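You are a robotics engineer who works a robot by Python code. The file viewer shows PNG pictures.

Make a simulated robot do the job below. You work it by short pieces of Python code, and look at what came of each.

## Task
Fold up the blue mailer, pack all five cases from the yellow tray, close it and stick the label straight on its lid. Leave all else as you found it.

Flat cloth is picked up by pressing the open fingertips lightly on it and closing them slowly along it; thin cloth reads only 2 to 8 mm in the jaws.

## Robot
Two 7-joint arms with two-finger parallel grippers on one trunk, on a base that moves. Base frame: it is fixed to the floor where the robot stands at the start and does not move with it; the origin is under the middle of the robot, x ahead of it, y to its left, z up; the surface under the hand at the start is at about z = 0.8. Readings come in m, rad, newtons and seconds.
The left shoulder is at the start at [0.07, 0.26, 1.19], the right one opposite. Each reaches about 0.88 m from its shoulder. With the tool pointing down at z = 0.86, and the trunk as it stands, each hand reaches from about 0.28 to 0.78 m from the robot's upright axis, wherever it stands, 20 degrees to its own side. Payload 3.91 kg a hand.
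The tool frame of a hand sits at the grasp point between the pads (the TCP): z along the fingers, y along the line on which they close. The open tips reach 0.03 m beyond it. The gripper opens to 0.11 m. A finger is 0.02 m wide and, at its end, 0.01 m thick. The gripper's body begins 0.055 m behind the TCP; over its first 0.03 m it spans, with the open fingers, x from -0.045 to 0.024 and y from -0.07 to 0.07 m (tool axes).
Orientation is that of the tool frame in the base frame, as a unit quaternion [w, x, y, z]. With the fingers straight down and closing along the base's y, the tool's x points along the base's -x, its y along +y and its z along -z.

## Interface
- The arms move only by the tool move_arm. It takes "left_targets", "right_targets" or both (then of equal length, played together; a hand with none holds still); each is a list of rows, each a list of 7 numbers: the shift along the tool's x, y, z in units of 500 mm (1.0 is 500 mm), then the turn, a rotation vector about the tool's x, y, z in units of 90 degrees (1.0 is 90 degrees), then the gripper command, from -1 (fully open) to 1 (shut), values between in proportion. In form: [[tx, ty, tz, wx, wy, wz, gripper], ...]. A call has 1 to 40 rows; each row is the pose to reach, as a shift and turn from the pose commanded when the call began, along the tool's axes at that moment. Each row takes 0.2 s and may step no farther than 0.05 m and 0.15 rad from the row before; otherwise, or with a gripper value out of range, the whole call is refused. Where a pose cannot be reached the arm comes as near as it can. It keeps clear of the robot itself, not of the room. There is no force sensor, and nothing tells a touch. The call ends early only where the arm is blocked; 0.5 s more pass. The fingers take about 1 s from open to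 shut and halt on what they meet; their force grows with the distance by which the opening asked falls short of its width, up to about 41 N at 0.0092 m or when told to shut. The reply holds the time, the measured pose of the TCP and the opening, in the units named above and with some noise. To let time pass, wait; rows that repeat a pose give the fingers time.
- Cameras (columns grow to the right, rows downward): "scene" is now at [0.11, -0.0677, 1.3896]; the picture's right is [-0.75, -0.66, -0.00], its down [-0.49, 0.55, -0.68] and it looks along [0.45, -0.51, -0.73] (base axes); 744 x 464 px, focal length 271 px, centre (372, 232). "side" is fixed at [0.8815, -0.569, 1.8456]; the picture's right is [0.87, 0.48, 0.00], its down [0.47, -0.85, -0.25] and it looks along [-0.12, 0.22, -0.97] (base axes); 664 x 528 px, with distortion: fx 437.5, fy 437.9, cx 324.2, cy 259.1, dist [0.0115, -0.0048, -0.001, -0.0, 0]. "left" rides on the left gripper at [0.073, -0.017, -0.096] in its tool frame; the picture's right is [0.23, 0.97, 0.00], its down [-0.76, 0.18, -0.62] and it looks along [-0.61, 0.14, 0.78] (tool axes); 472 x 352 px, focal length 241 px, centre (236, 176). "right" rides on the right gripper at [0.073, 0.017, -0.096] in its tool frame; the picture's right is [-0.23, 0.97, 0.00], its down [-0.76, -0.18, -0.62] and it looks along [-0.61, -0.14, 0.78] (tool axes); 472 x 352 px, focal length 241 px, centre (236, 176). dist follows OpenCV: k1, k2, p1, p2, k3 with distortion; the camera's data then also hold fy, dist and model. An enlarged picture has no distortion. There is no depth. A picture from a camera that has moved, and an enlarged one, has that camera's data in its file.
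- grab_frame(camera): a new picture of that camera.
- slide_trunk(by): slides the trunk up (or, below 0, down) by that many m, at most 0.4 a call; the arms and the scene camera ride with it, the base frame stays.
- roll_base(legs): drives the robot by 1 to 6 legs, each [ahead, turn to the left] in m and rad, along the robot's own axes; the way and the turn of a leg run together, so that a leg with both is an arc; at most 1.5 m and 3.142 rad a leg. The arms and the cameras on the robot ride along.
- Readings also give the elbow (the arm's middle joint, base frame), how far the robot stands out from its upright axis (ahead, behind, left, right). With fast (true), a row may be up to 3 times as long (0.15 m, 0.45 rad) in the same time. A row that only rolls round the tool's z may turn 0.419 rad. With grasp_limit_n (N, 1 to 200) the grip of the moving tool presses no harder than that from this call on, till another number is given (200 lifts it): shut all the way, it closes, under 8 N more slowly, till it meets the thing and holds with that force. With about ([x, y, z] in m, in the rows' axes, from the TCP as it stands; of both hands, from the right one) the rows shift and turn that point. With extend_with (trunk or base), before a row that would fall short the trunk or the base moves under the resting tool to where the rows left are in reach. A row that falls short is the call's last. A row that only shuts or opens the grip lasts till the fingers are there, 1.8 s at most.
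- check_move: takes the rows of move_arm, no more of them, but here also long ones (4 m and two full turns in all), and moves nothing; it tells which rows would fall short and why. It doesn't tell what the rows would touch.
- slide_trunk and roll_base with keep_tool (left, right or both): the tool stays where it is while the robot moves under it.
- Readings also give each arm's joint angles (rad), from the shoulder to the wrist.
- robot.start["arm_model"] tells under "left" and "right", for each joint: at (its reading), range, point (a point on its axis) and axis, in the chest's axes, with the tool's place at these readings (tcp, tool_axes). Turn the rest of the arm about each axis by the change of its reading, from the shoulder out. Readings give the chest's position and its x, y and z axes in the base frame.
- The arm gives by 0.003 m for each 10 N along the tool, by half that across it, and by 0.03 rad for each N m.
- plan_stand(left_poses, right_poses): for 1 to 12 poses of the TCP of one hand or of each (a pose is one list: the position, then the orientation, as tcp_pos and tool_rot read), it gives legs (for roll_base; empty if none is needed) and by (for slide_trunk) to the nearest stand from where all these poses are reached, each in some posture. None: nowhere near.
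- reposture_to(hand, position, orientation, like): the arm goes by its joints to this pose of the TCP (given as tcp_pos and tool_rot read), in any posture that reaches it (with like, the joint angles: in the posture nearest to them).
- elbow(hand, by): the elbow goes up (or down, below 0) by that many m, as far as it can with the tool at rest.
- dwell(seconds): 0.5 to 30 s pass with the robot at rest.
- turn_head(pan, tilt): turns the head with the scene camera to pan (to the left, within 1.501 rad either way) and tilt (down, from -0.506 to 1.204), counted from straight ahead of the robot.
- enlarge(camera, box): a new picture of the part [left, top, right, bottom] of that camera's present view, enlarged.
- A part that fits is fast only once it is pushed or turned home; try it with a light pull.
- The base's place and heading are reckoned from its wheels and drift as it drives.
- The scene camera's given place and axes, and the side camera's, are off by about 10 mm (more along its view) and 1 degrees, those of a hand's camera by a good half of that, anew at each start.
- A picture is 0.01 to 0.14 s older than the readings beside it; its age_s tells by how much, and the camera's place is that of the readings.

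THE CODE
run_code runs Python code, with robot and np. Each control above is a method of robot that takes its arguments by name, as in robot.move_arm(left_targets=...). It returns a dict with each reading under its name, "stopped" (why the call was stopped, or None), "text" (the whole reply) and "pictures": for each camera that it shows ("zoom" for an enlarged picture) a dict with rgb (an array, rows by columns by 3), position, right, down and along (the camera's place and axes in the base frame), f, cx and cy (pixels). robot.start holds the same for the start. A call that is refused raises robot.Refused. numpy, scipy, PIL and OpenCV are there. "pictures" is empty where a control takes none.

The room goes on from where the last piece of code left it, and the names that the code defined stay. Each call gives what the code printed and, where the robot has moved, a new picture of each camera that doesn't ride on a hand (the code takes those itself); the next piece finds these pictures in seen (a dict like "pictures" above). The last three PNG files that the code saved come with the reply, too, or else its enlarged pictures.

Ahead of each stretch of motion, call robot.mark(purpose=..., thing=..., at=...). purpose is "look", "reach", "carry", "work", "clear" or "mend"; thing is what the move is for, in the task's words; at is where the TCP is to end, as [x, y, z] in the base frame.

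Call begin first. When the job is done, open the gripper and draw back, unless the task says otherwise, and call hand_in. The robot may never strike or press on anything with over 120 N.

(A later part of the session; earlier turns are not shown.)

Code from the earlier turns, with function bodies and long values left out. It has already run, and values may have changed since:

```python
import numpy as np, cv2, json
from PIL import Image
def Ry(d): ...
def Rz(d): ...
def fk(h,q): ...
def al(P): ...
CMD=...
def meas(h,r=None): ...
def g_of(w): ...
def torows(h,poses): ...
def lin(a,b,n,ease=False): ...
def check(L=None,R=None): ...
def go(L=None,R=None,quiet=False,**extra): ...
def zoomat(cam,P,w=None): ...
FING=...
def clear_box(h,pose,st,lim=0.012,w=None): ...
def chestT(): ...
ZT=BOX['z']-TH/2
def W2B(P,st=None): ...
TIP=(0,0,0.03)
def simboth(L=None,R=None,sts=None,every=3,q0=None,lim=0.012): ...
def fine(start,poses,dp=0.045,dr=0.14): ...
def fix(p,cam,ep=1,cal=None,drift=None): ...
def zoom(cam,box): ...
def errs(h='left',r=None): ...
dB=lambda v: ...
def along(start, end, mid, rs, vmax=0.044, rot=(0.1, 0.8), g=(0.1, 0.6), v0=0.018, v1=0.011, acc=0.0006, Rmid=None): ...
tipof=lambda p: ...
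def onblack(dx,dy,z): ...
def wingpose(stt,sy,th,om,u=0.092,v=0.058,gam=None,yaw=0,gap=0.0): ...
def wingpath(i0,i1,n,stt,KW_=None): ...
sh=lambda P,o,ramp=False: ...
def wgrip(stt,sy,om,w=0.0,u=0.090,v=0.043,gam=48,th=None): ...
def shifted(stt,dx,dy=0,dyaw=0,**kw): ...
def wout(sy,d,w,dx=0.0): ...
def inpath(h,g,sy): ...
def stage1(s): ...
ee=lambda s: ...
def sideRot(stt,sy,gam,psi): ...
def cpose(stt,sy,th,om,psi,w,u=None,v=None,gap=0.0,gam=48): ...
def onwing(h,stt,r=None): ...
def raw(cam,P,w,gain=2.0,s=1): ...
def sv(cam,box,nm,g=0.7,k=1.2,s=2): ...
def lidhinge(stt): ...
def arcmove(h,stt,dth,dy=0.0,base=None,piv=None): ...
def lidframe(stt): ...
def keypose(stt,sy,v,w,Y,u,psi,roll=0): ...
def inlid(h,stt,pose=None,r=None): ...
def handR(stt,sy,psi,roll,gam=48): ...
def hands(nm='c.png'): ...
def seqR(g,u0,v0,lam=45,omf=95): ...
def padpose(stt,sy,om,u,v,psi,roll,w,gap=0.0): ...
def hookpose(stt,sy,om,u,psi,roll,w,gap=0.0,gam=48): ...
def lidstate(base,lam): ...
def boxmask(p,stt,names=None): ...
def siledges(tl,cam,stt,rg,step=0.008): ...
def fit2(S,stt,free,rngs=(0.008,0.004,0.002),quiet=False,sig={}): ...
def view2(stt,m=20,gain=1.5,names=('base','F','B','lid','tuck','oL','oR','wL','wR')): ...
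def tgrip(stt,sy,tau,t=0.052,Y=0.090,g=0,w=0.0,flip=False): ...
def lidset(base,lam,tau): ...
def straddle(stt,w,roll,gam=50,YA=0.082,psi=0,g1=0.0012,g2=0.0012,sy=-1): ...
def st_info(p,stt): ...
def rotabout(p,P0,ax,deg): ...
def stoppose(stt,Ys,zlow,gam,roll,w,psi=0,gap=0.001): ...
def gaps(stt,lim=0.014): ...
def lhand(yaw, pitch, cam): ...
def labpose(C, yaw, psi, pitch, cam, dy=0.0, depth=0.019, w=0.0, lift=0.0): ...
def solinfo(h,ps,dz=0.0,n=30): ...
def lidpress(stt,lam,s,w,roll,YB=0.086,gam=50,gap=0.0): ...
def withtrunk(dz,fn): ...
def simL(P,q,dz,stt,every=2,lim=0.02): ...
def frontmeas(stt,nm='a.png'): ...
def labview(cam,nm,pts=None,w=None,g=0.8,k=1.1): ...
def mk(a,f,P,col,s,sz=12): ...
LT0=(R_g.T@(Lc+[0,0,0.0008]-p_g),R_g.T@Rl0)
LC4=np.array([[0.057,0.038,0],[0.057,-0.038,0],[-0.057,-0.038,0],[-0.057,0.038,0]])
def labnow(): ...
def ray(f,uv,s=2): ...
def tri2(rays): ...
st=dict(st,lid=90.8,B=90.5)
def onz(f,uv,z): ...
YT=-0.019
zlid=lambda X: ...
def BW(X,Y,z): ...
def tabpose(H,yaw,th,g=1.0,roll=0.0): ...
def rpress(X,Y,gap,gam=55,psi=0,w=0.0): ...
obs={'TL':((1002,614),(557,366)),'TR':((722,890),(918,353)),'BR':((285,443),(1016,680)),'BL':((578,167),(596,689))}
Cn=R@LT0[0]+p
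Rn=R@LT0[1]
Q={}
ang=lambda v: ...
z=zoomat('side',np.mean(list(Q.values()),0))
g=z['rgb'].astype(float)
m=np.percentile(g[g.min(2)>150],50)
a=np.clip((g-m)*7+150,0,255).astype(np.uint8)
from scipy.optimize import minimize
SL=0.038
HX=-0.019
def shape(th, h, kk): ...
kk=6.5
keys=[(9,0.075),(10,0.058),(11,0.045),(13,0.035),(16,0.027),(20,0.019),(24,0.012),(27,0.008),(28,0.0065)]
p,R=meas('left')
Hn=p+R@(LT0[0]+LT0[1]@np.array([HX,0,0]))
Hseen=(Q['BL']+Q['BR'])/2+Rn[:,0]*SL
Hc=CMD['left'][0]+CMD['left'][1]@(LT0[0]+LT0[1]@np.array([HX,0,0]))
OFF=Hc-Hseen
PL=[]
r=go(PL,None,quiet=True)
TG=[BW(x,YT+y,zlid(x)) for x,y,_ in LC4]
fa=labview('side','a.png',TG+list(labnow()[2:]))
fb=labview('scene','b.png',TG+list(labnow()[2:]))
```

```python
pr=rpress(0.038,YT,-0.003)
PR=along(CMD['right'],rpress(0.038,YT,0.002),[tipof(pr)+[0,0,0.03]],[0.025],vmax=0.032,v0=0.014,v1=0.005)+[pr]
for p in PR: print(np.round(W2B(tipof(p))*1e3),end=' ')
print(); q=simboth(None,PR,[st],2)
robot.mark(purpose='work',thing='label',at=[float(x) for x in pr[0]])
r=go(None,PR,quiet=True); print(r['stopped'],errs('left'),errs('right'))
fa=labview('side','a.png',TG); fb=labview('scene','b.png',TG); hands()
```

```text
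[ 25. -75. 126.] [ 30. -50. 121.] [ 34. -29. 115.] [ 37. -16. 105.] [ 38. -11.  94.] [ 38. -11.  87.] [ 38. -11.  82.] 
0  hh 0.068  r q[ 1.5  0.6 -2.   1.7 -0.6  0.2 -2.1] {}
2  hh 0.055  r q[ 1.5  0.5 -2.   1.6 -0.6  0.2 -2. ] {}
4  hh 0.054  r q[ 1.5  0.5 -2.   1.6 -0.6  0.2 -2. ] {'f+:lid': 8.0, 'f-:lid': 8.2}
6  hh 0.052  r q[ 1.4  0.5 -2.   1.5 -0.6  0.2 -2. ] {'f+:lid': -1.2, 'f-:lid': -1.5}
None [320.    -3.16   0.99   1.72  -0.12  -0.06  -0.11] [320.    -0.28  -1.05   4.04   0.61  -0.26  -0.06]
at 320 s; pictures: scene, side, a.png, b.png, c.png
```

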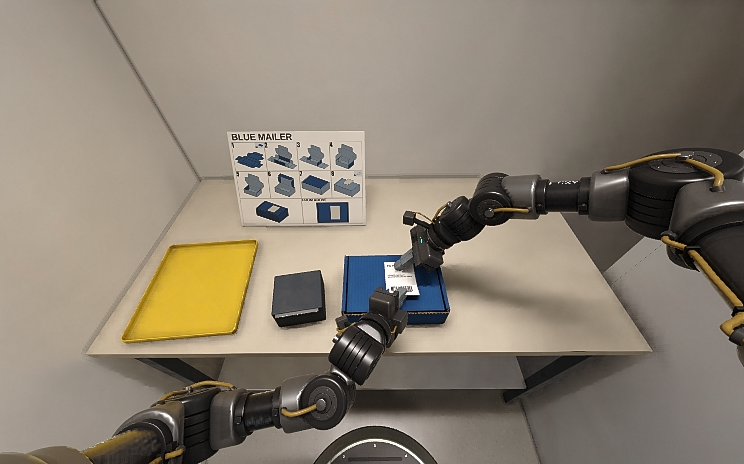

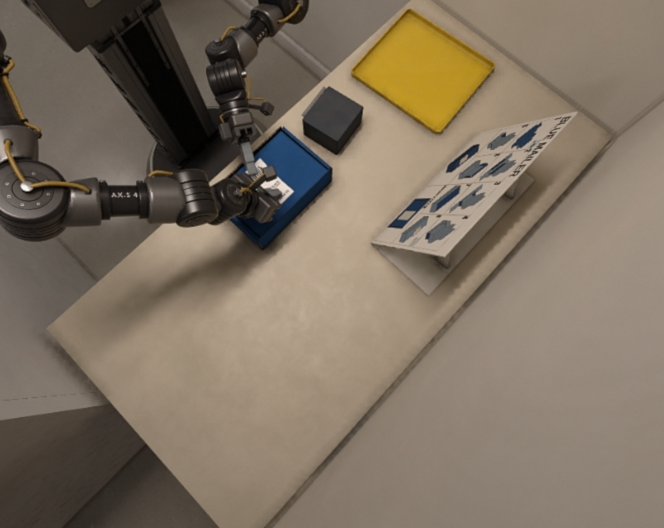

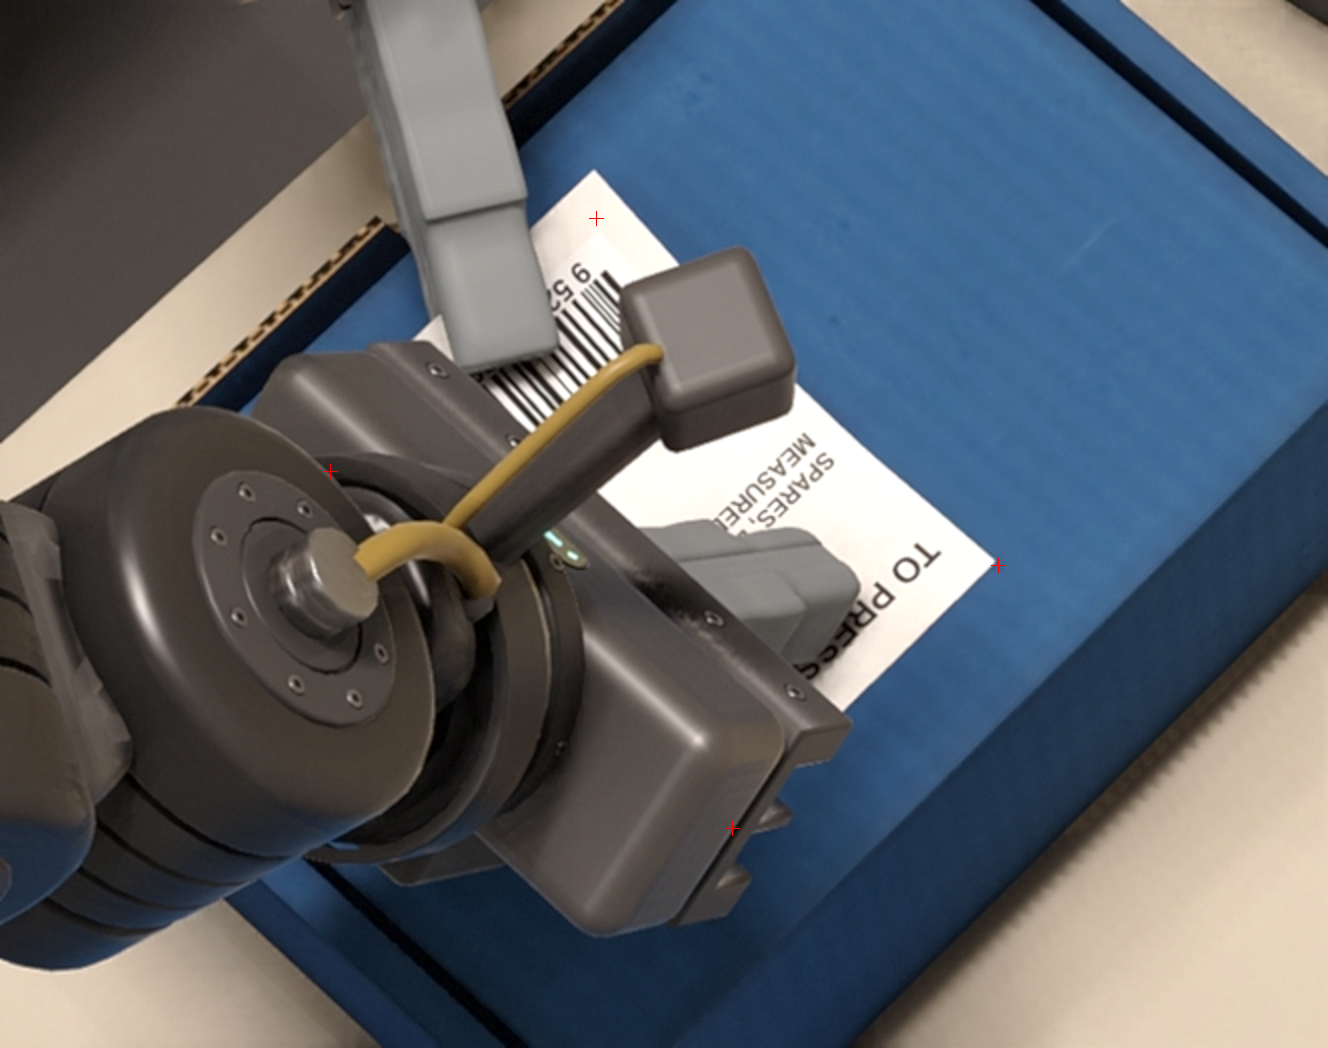

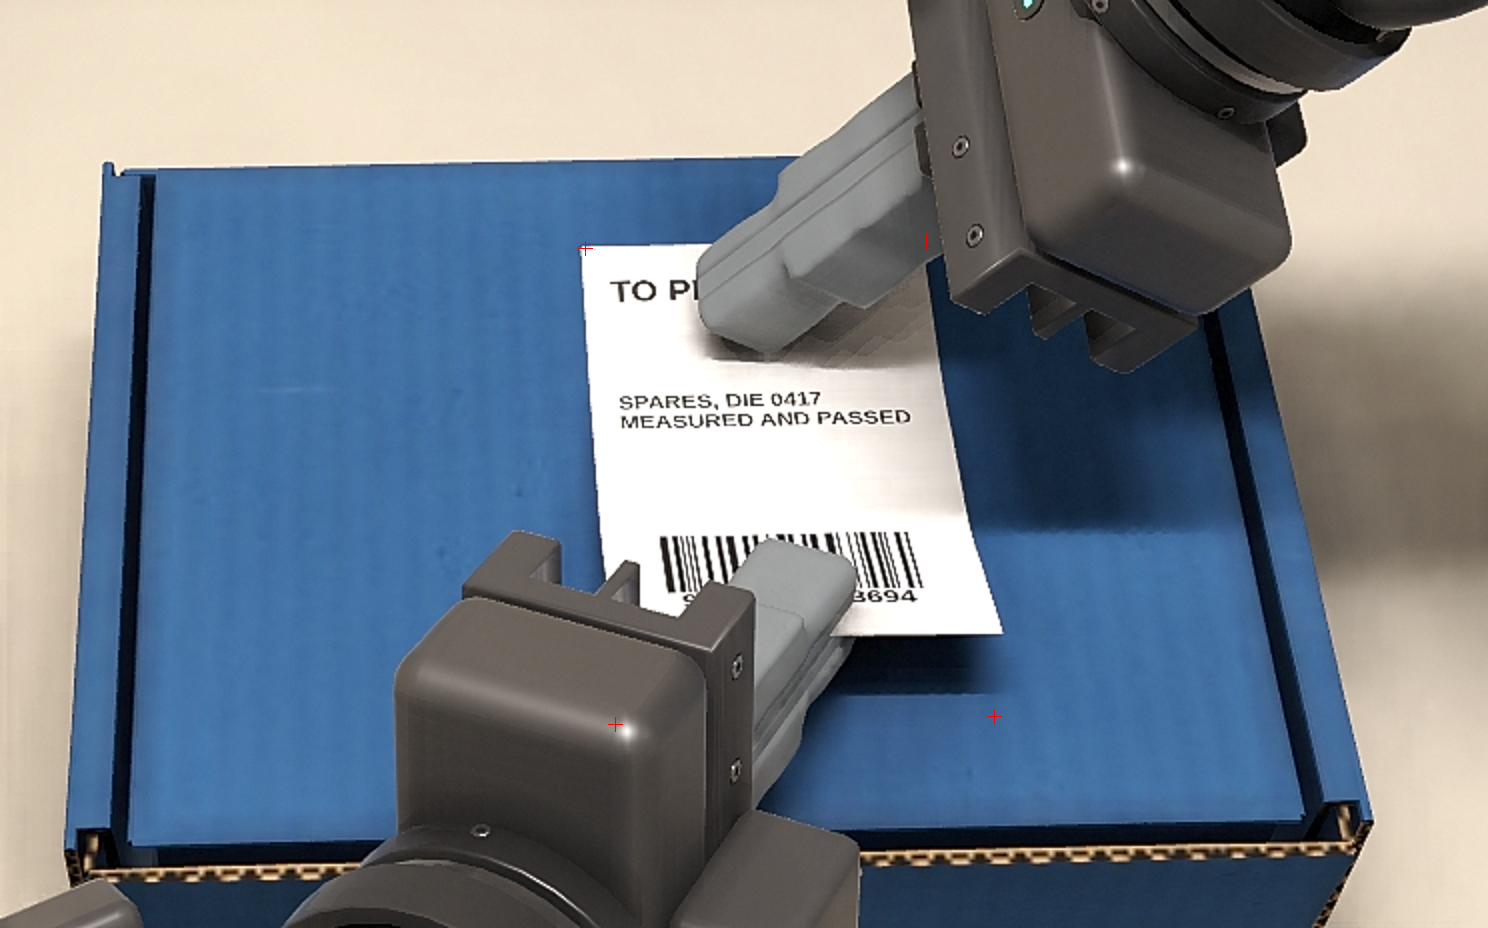

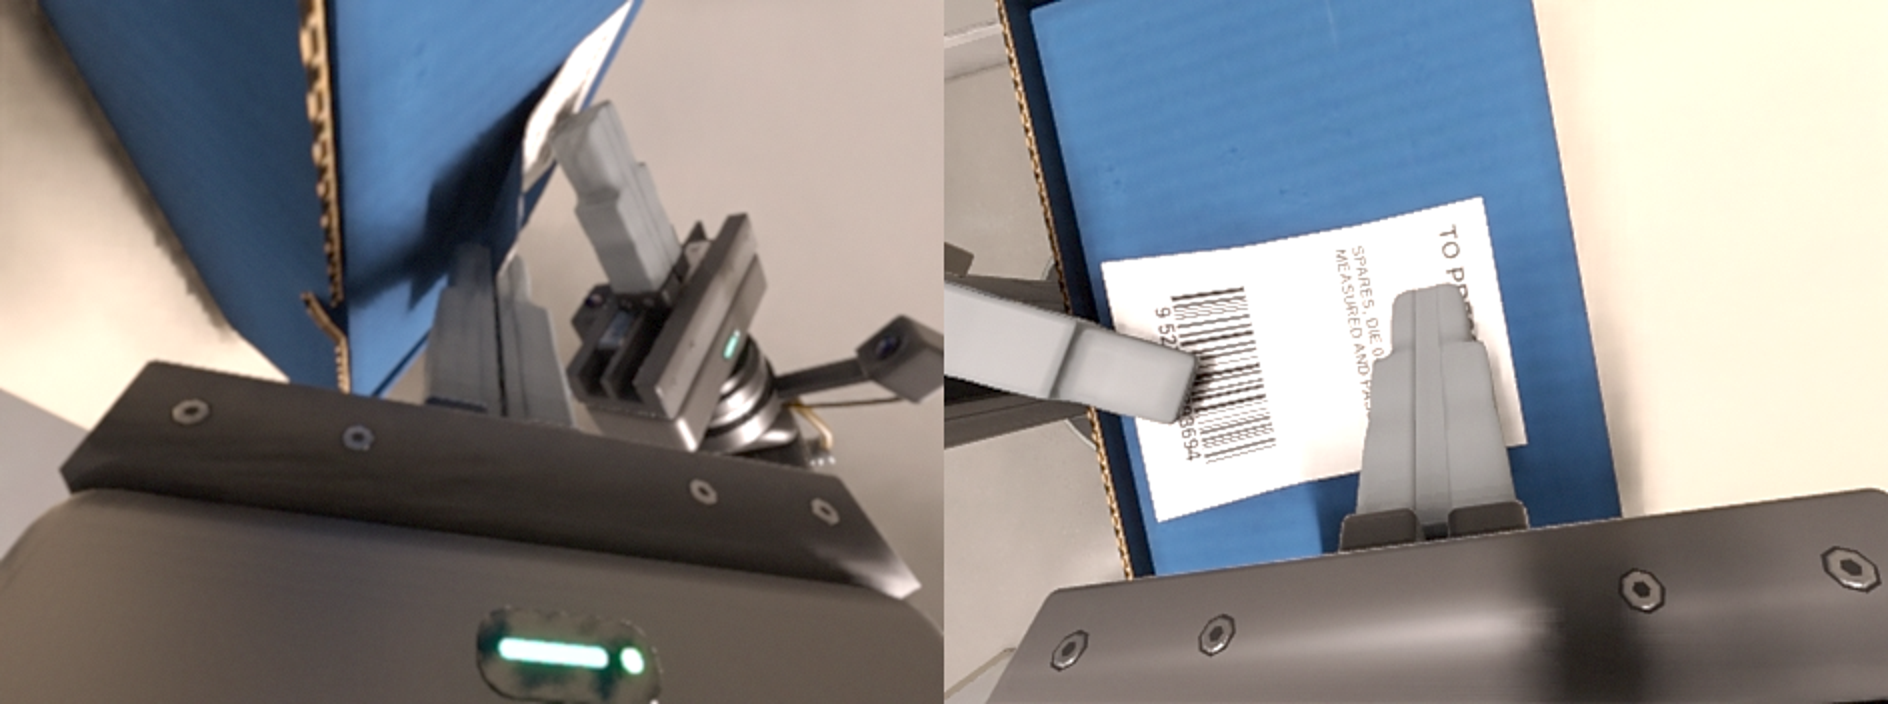

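```python
c0=CMD['left']; zl=c0[1][:,2]
op=[c0[0],c0[1],g_of(0.007)]
Rp=Rz(st['yaw'])@Ry(8)@lhand(-36,0,1); Pp=BW(-0.11,0.09,ZT+0.17); park=[Pp-Rp@TIP,Rp,-1.0]
PL=along(op,park,[tipof(op)-zl*0.062+[0,0,0.003]],[0.028],vmax=0.04,rot=(0.25,1.0),g=(0.3,0.95),v0=0.008,v1=0.012)
for p in PL: print(np.round(W2B(tipof(p))*1e3),round((1-p[2])*55),end='; ')
print(); q=simboth([op]+PL,None,[st],1,lim=0.02)
c,Rc=chestT(); pts=fk('left',q['left'])[2]@Rc.T+c; print(np.round(al(pts[3]),2),round(pts[3][2],2),np.round(al(pts[4]),2),round(pts[4][2],2))
print(robot.check_move(left_targets=torows('left',[op]+PL))['text'])
```

```text
[-45. -13. 100.] 7; [-63.  -2. 110.] 7; [-84.  18. 126.] 29; [-94.  42. 141.] 60; [-101.   62.  154.] 84; [-106.   78.  163.] 104; [-110.   90.  170.] 110; 
0  hh 0.050  l q[ 0.3  0.2 -1.4  1.9  0.8 -0.8 -1.2] {'f+:lid': 16.2, 'f-:F': 19.3, 'f-:lid': 1.3, 'f-:tuck': 17.5, 'cam:F': 11.7, 'cam:eFL': 13.8, 'cam:oL': 17.0}
1  hh 0.057  l q[ 0.3  0.2 -1.4  2.   0.8 -0.8 -1.2] {'f-:F': 19.8, 'f-:lid': 7.4, 'f-:tuck': 18.6}
2  hh 0.065  l q[ 0.3  0.2 -1.4  2.   0.9 -0.9 -1.4] {'f-:lid': 18.5}
3  hh 0.078  l q[ 0.3  0.3 -1.5  2.1  1.  -0.8 -1.5] {}
4  hh 0.101  l q[ 0.2  0.4 -1.5  2.2  1.  -0.6 -1.5] {}
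5  hh 0.125  l q[ 0.2  0.5 -1.5  2.2  0.9 -0.5 -1.5] {}
6  hh 0.147  l q[ 0.2  0.5 -1.5  2.3  0.9 -0.5 -1.4] {}
7  hh 0.161  l q[ 0.2  0.6 -1.5  2.3  0.9 -0.4 -1.4] {}
[0.24 0.4 ] 0.97 [0.25 0.16] 0.97
every row is in reach
at 320 s; pictures: scene, side
```

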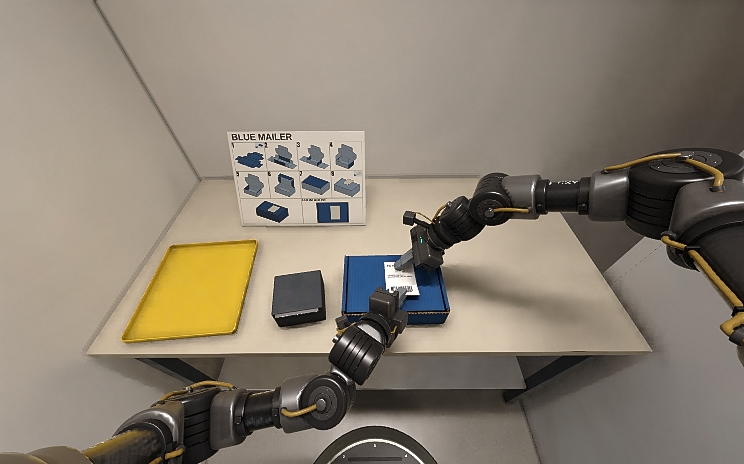

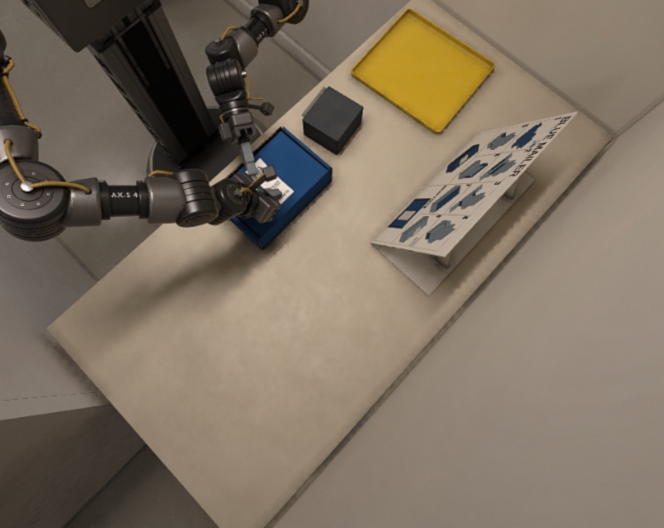

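```python
robot.mark(purpose='clear',thing='label',at=[float(x) for x in park[0]])
r=go([op]+PL,None,quiet=True); print(r['stopped'],r['left_gripper_width'],errs('left'),errs('right'))
fa=labview('side','a.png',TG); fb=labview('scene','b.png',TG); hands()
```

```text
None 0.1097 [323.2   -3.35   0.41   0.54  -0.51   0.05   0.1 ] [323.2   -0.28  -1.05   4.04   0.61  -0.26  -0.06]
at 323 s; pictures: scene, side, a.png, b.png, c.png
```

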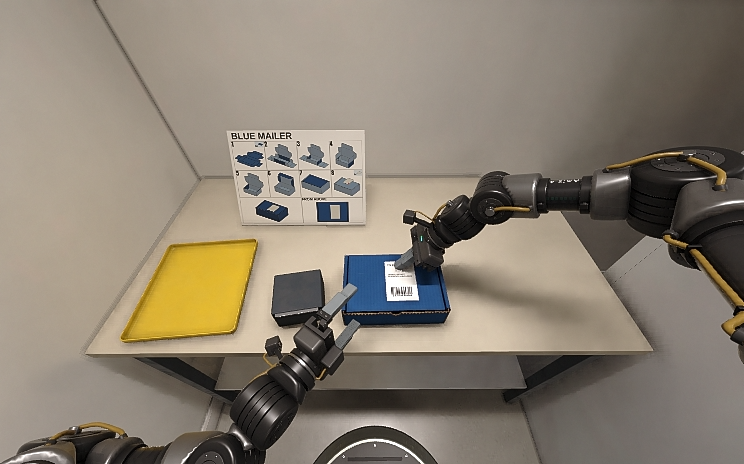

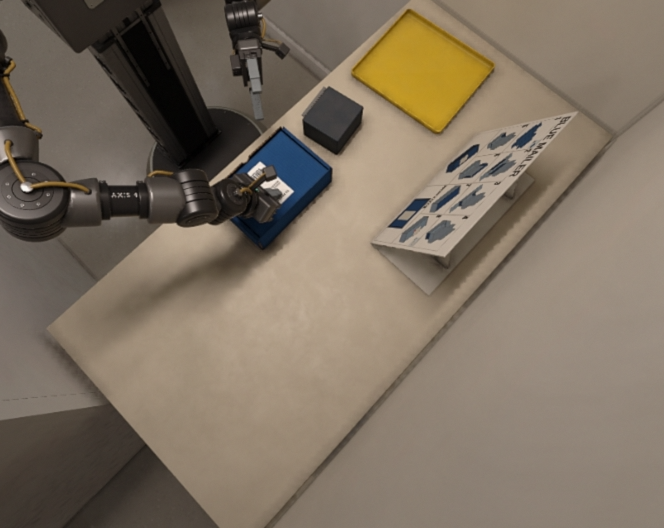

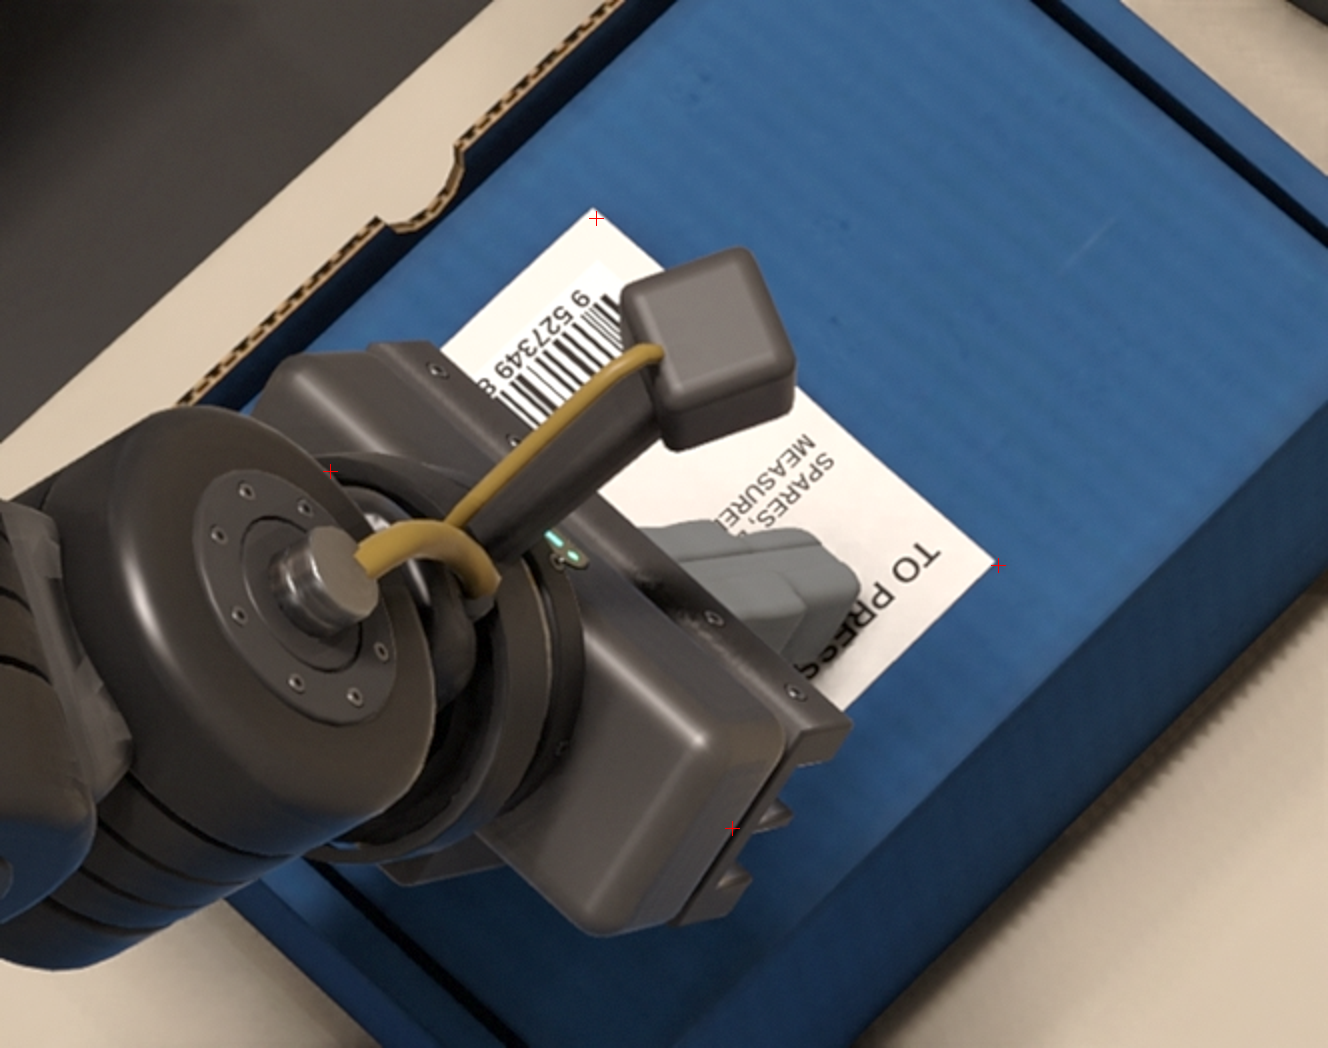

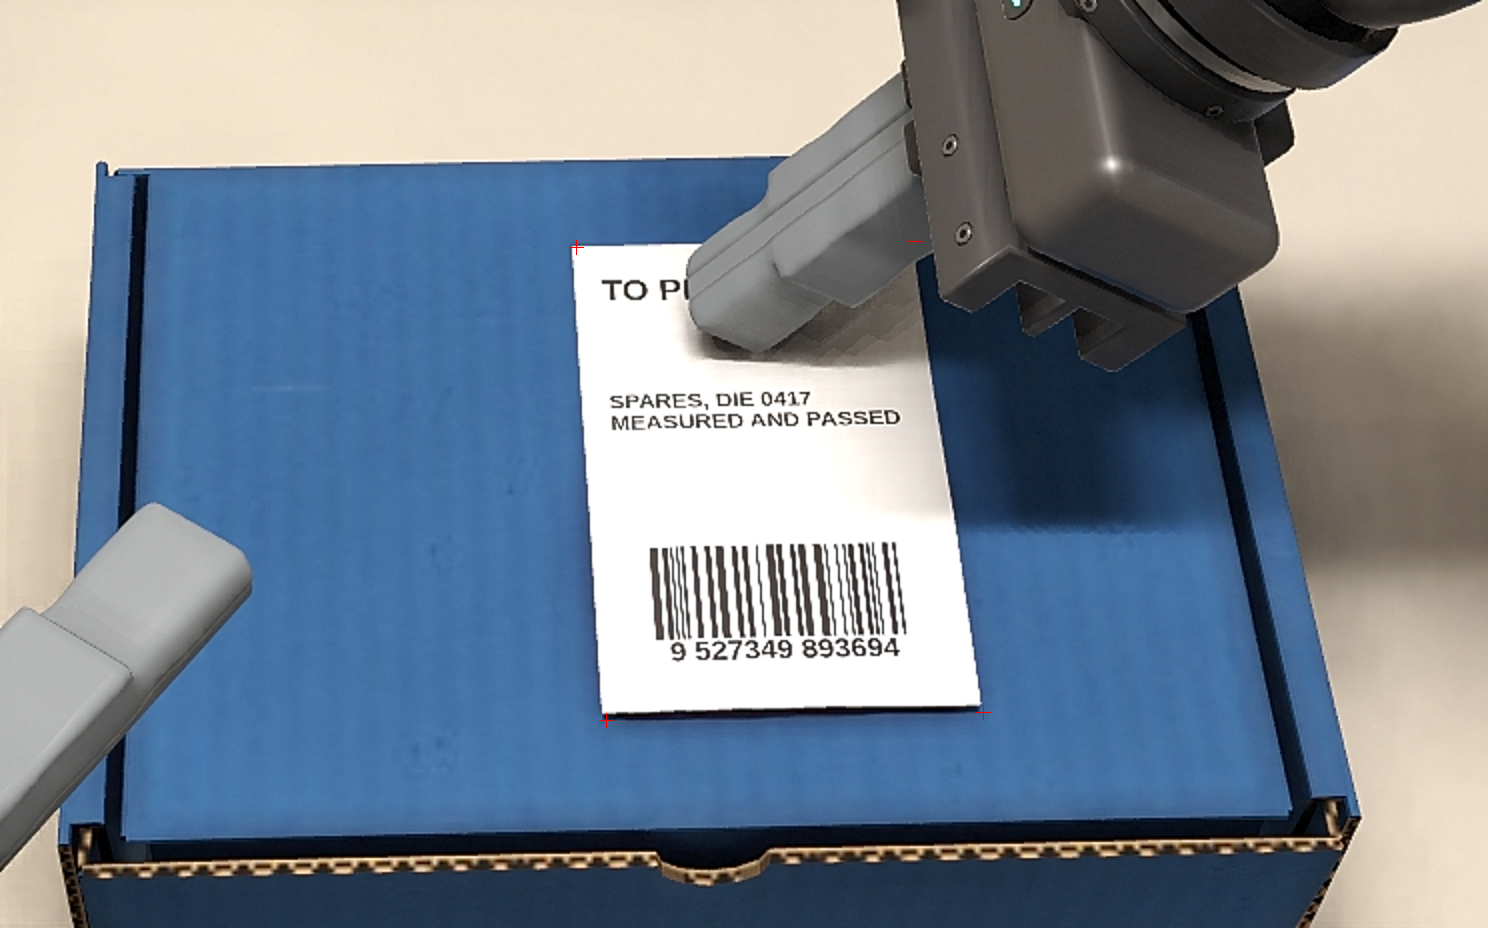

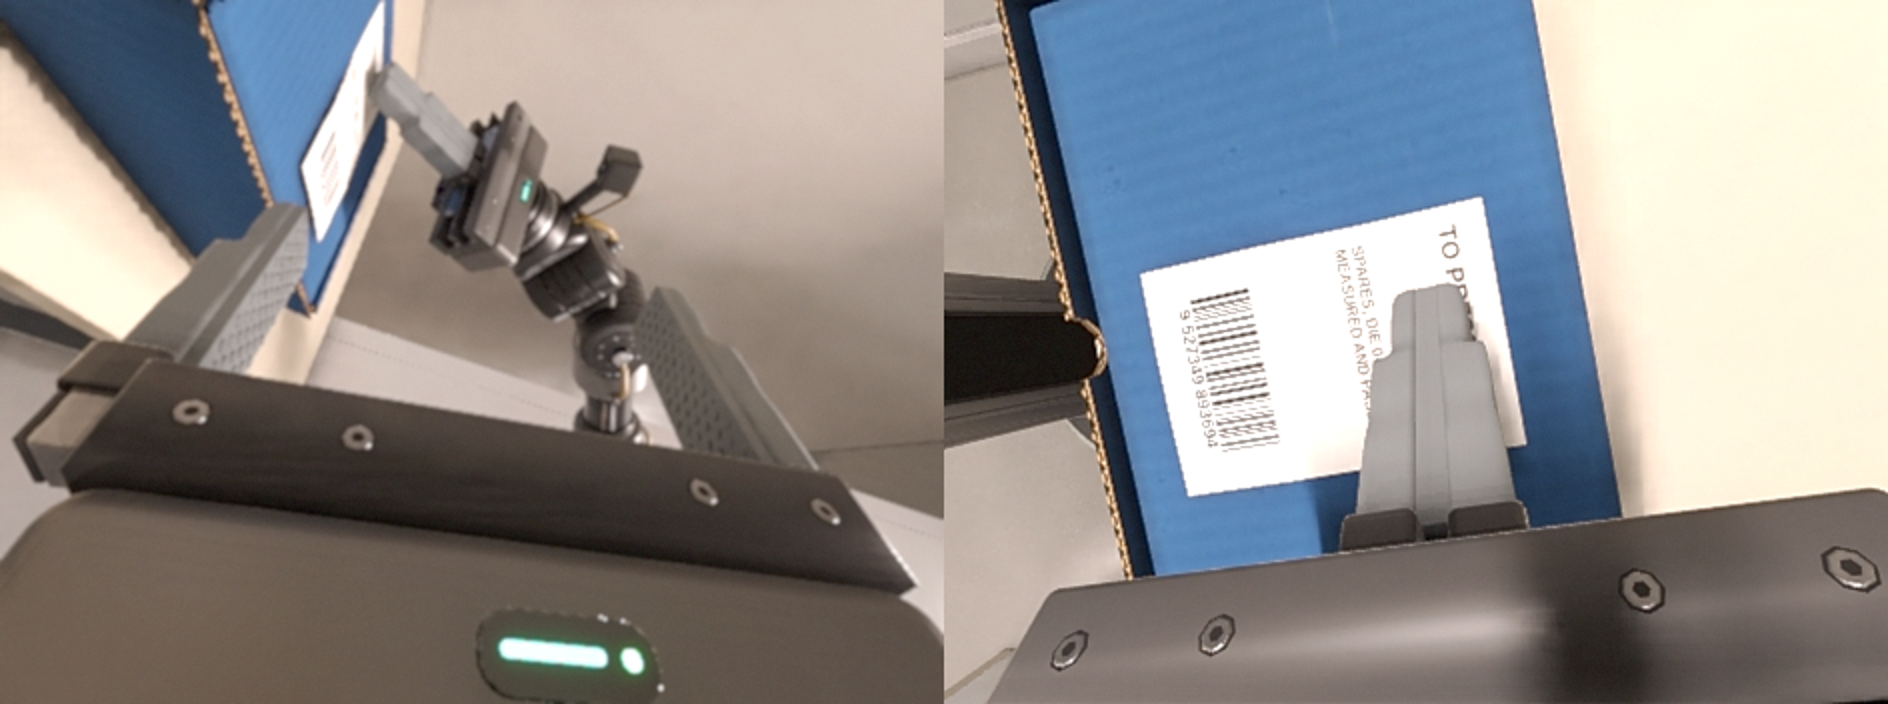

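```python
sv('left',[120,0,260,130],'a.png',0.8,1.1,3)
def dab(X0,X1,dep):
    return [rpress(X0-0.001,YT,0.005),rpress(X0+(X1-X0)*0.3,YT,0.011),rpress(X0+(X1-X0)*0.8,YT,0.011),rpress(X1,YT,0.006),rpress(X1,YT,0.001),rpress(X1,YT,-dep)]
for X0,X1,dep in((0.038,0.0,0.003),(0.0,-0.040,0.0035)):
    PR=dab(X0,X1,dep)
    robot.mark(purpose='work',thing='label',at=[float(x) for x in PR[-1][0]])
    r=go(None,PR,quiet=True); print(r['stopped'],errs('right'))
    if r['stopped']: break
sv('left',[120,0,260,130],'c.png',0.8,1.1,3); fb=labview('scene','b.png',TG)
```

```text
None [324.7   -0.59   0.28   3.79   0.61  -0.26  -0.06]
None [326.3   -1.34   0.2    4.09   0.61  -0.26  -0.06]
at 326 s; pictures: scene, side, a.png, c.png, b.png
```

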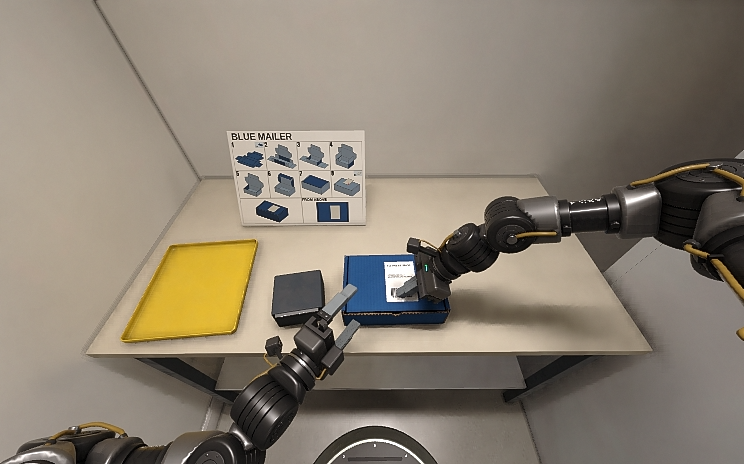

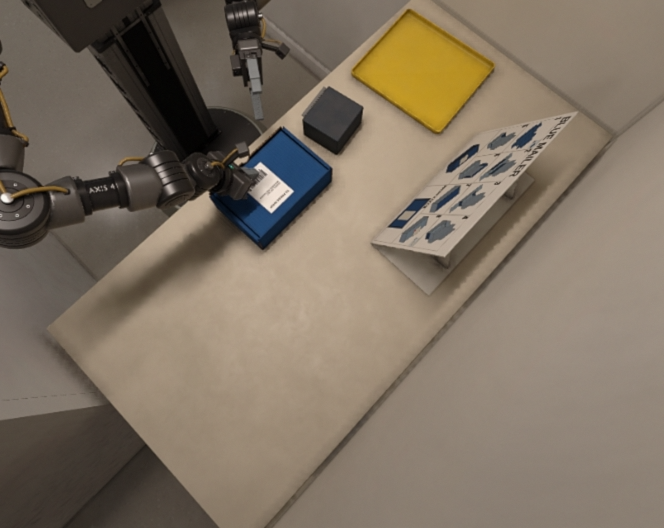

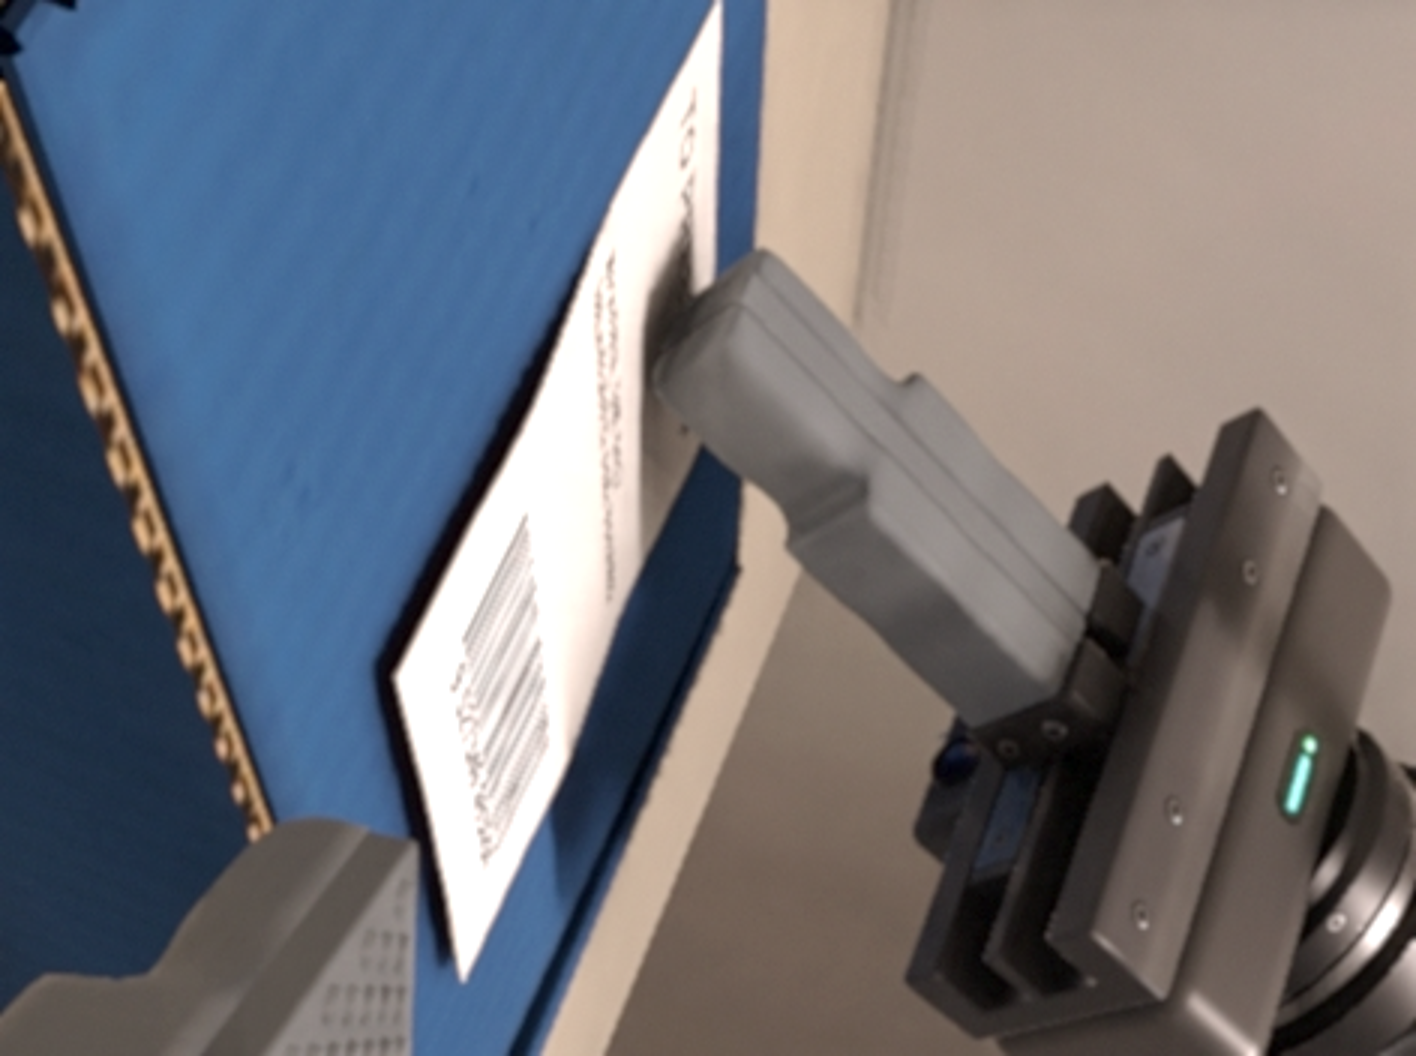

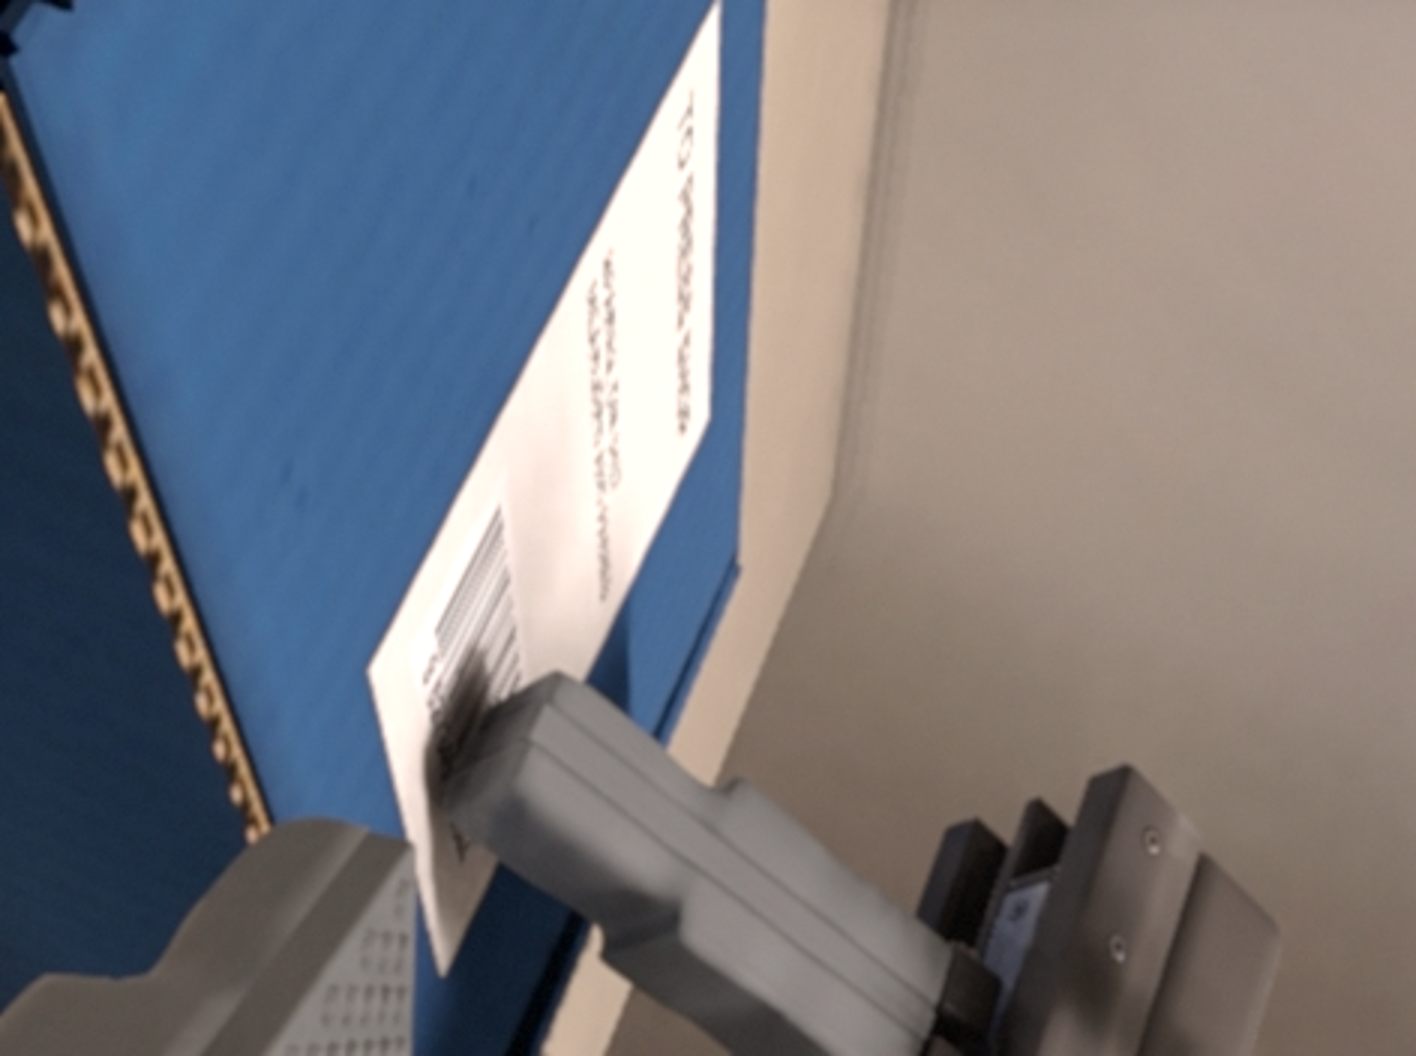

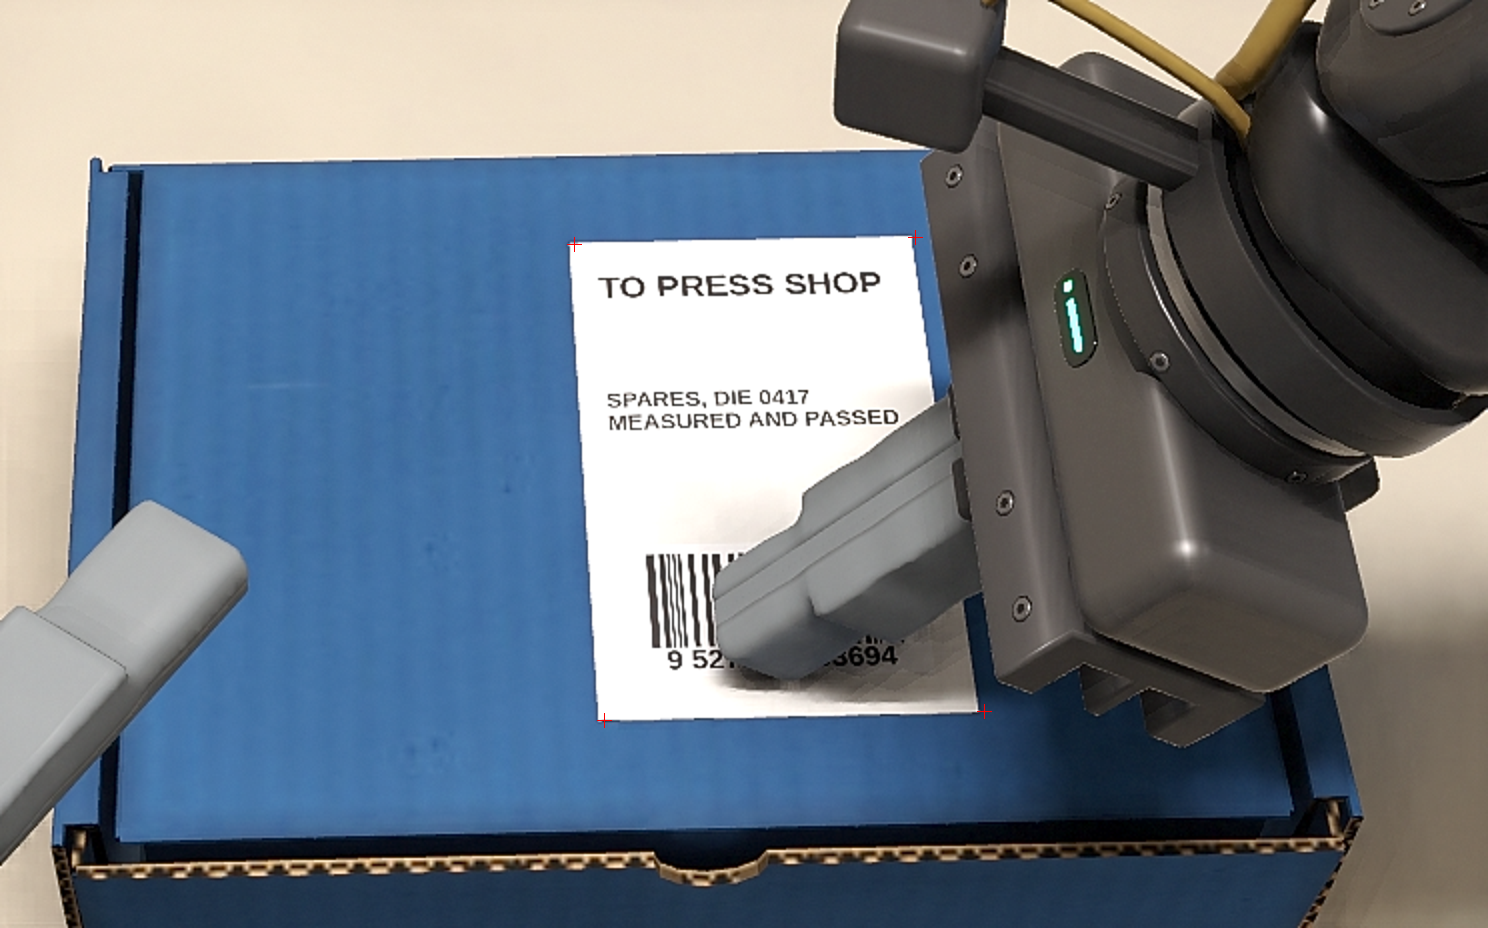

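```python
Pn=BW(-0.088,0.0,ZT+0.076)
ga=fix(zoomat('side',BW(-0.085,0.06,ZT+0.076)),'side'); gb=fix(zoomat('scene',BW(-0.085,0.03,ZT+0.076)),'scene')
for g_,nm,cam in((ga,'a.png','side'),(gb,'b.png','scene')):
    a=np.clip((g_['rgb']/255.0)**0.7*255*1.2,0,255).astype(np.uint8); a=np.array(Image.fromarray(a).resize((a.shape[1]*2,a.shape[0]*2),Image.BICUBIC))
    for Fv,col in((85,(255,0,0)),(90,(0,255,0))):
        mk(a,g_,[BW(-0.0813-0.0777*np.cos(np.radians(Fv)),y,st['z']+0.0777*np.sin(np.radians(Fv))) for y in (0.122,0.07,0.012,-0.012,-0.07,-0.122)],col,2,10)
    Image.fromarray(a).save(nm)
def wallpush(Fv,Y,zc=0.066,psi=30,pitch=8,w=0.11,gap=0.0):
    R=Rz(st['yaw'])@Ry(pitch)@lhand(-psi,0,1); Rp=(FING*[1,-1,1]-[0,w/2,0])@R.T; n=dB([1,0,0]); d=Rp@n; lo=Rp[d>d.max()-2e-4].mean(0)
    X=-0.0813-0.0015-zc/np.tan(np.radians(Fv))-gap
    return [BW(X,Y,ZT+0.0015+zc)-lo,R,g_of(w)]
wp=wallpush(89.3,0.035); wa=wallpush(85,0.035,gap=0.003)
PL=along(CMD['left'],wa,[tipof(wa)+dB([-0.022,0.012,0.004])],[0.02],vmax=0.028,rot=(0,0.7),v0=0.012,v1=0.005)+lin(wa,wp,3)
q=simboth(PL,None,[st],1,lim=0.015)
```

```text
0  hh 0.092  l q[ 0.2  0.5 -1.5  2.3  0.9 -0.4 -1.5] {}
1  hh 0.083  l q[ 0.2  0.5 -1.5  2.2  1.  -0.4 -1.5] {}
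2  hh 0.079  l q[ 0.1  0.4 -1.5  2.1  1.  -0.4 -1.5] {}
3  hh 0.069  l q[ 0.2  0.4 -1.5  2.1  1.  -0.4 -1.5] {}
4  hh 0.063  l q[ 0.2  0.3 -1.5  2.   1.  -0.4 -1.5] ENV 0.053 {'f-:F': 8.5}
5  hh 0.057  l q[ 0.2  0.3 -1.5  2.   1.  -0.4 -1.5] ENV 0.049 {'f-:F': 3.0, 'f-:lid': 14.8, 'f-:tuck': 11.5}
6  hh 0.055  l q[ 0.2  0.3 -1.5  2.   1.  -0.4 -1.5] ENV 0.047 {'f-:F': 0.3, 'f-:lid': 12.6, 'f-:tuck': 8.8}
7  hh 0.053  l q[ 0.2  0.3 -1.5  2.   1.  -0.4 -1.5] ENV 0.044 {'f-:F': -1.3, 'f-:lid': 10.4, 'f-:tuck': 6.2}
8  hh 0.051  l q[ 0.2  0.3 -1.5  2.   1.  -0.4 -1.5] ENV 0.042 {'f-:F': -1.5, 'f-:lid': 8.6, 'f-:tuck': 3.5}
at 326 s; pictures: a.png, b.png
```

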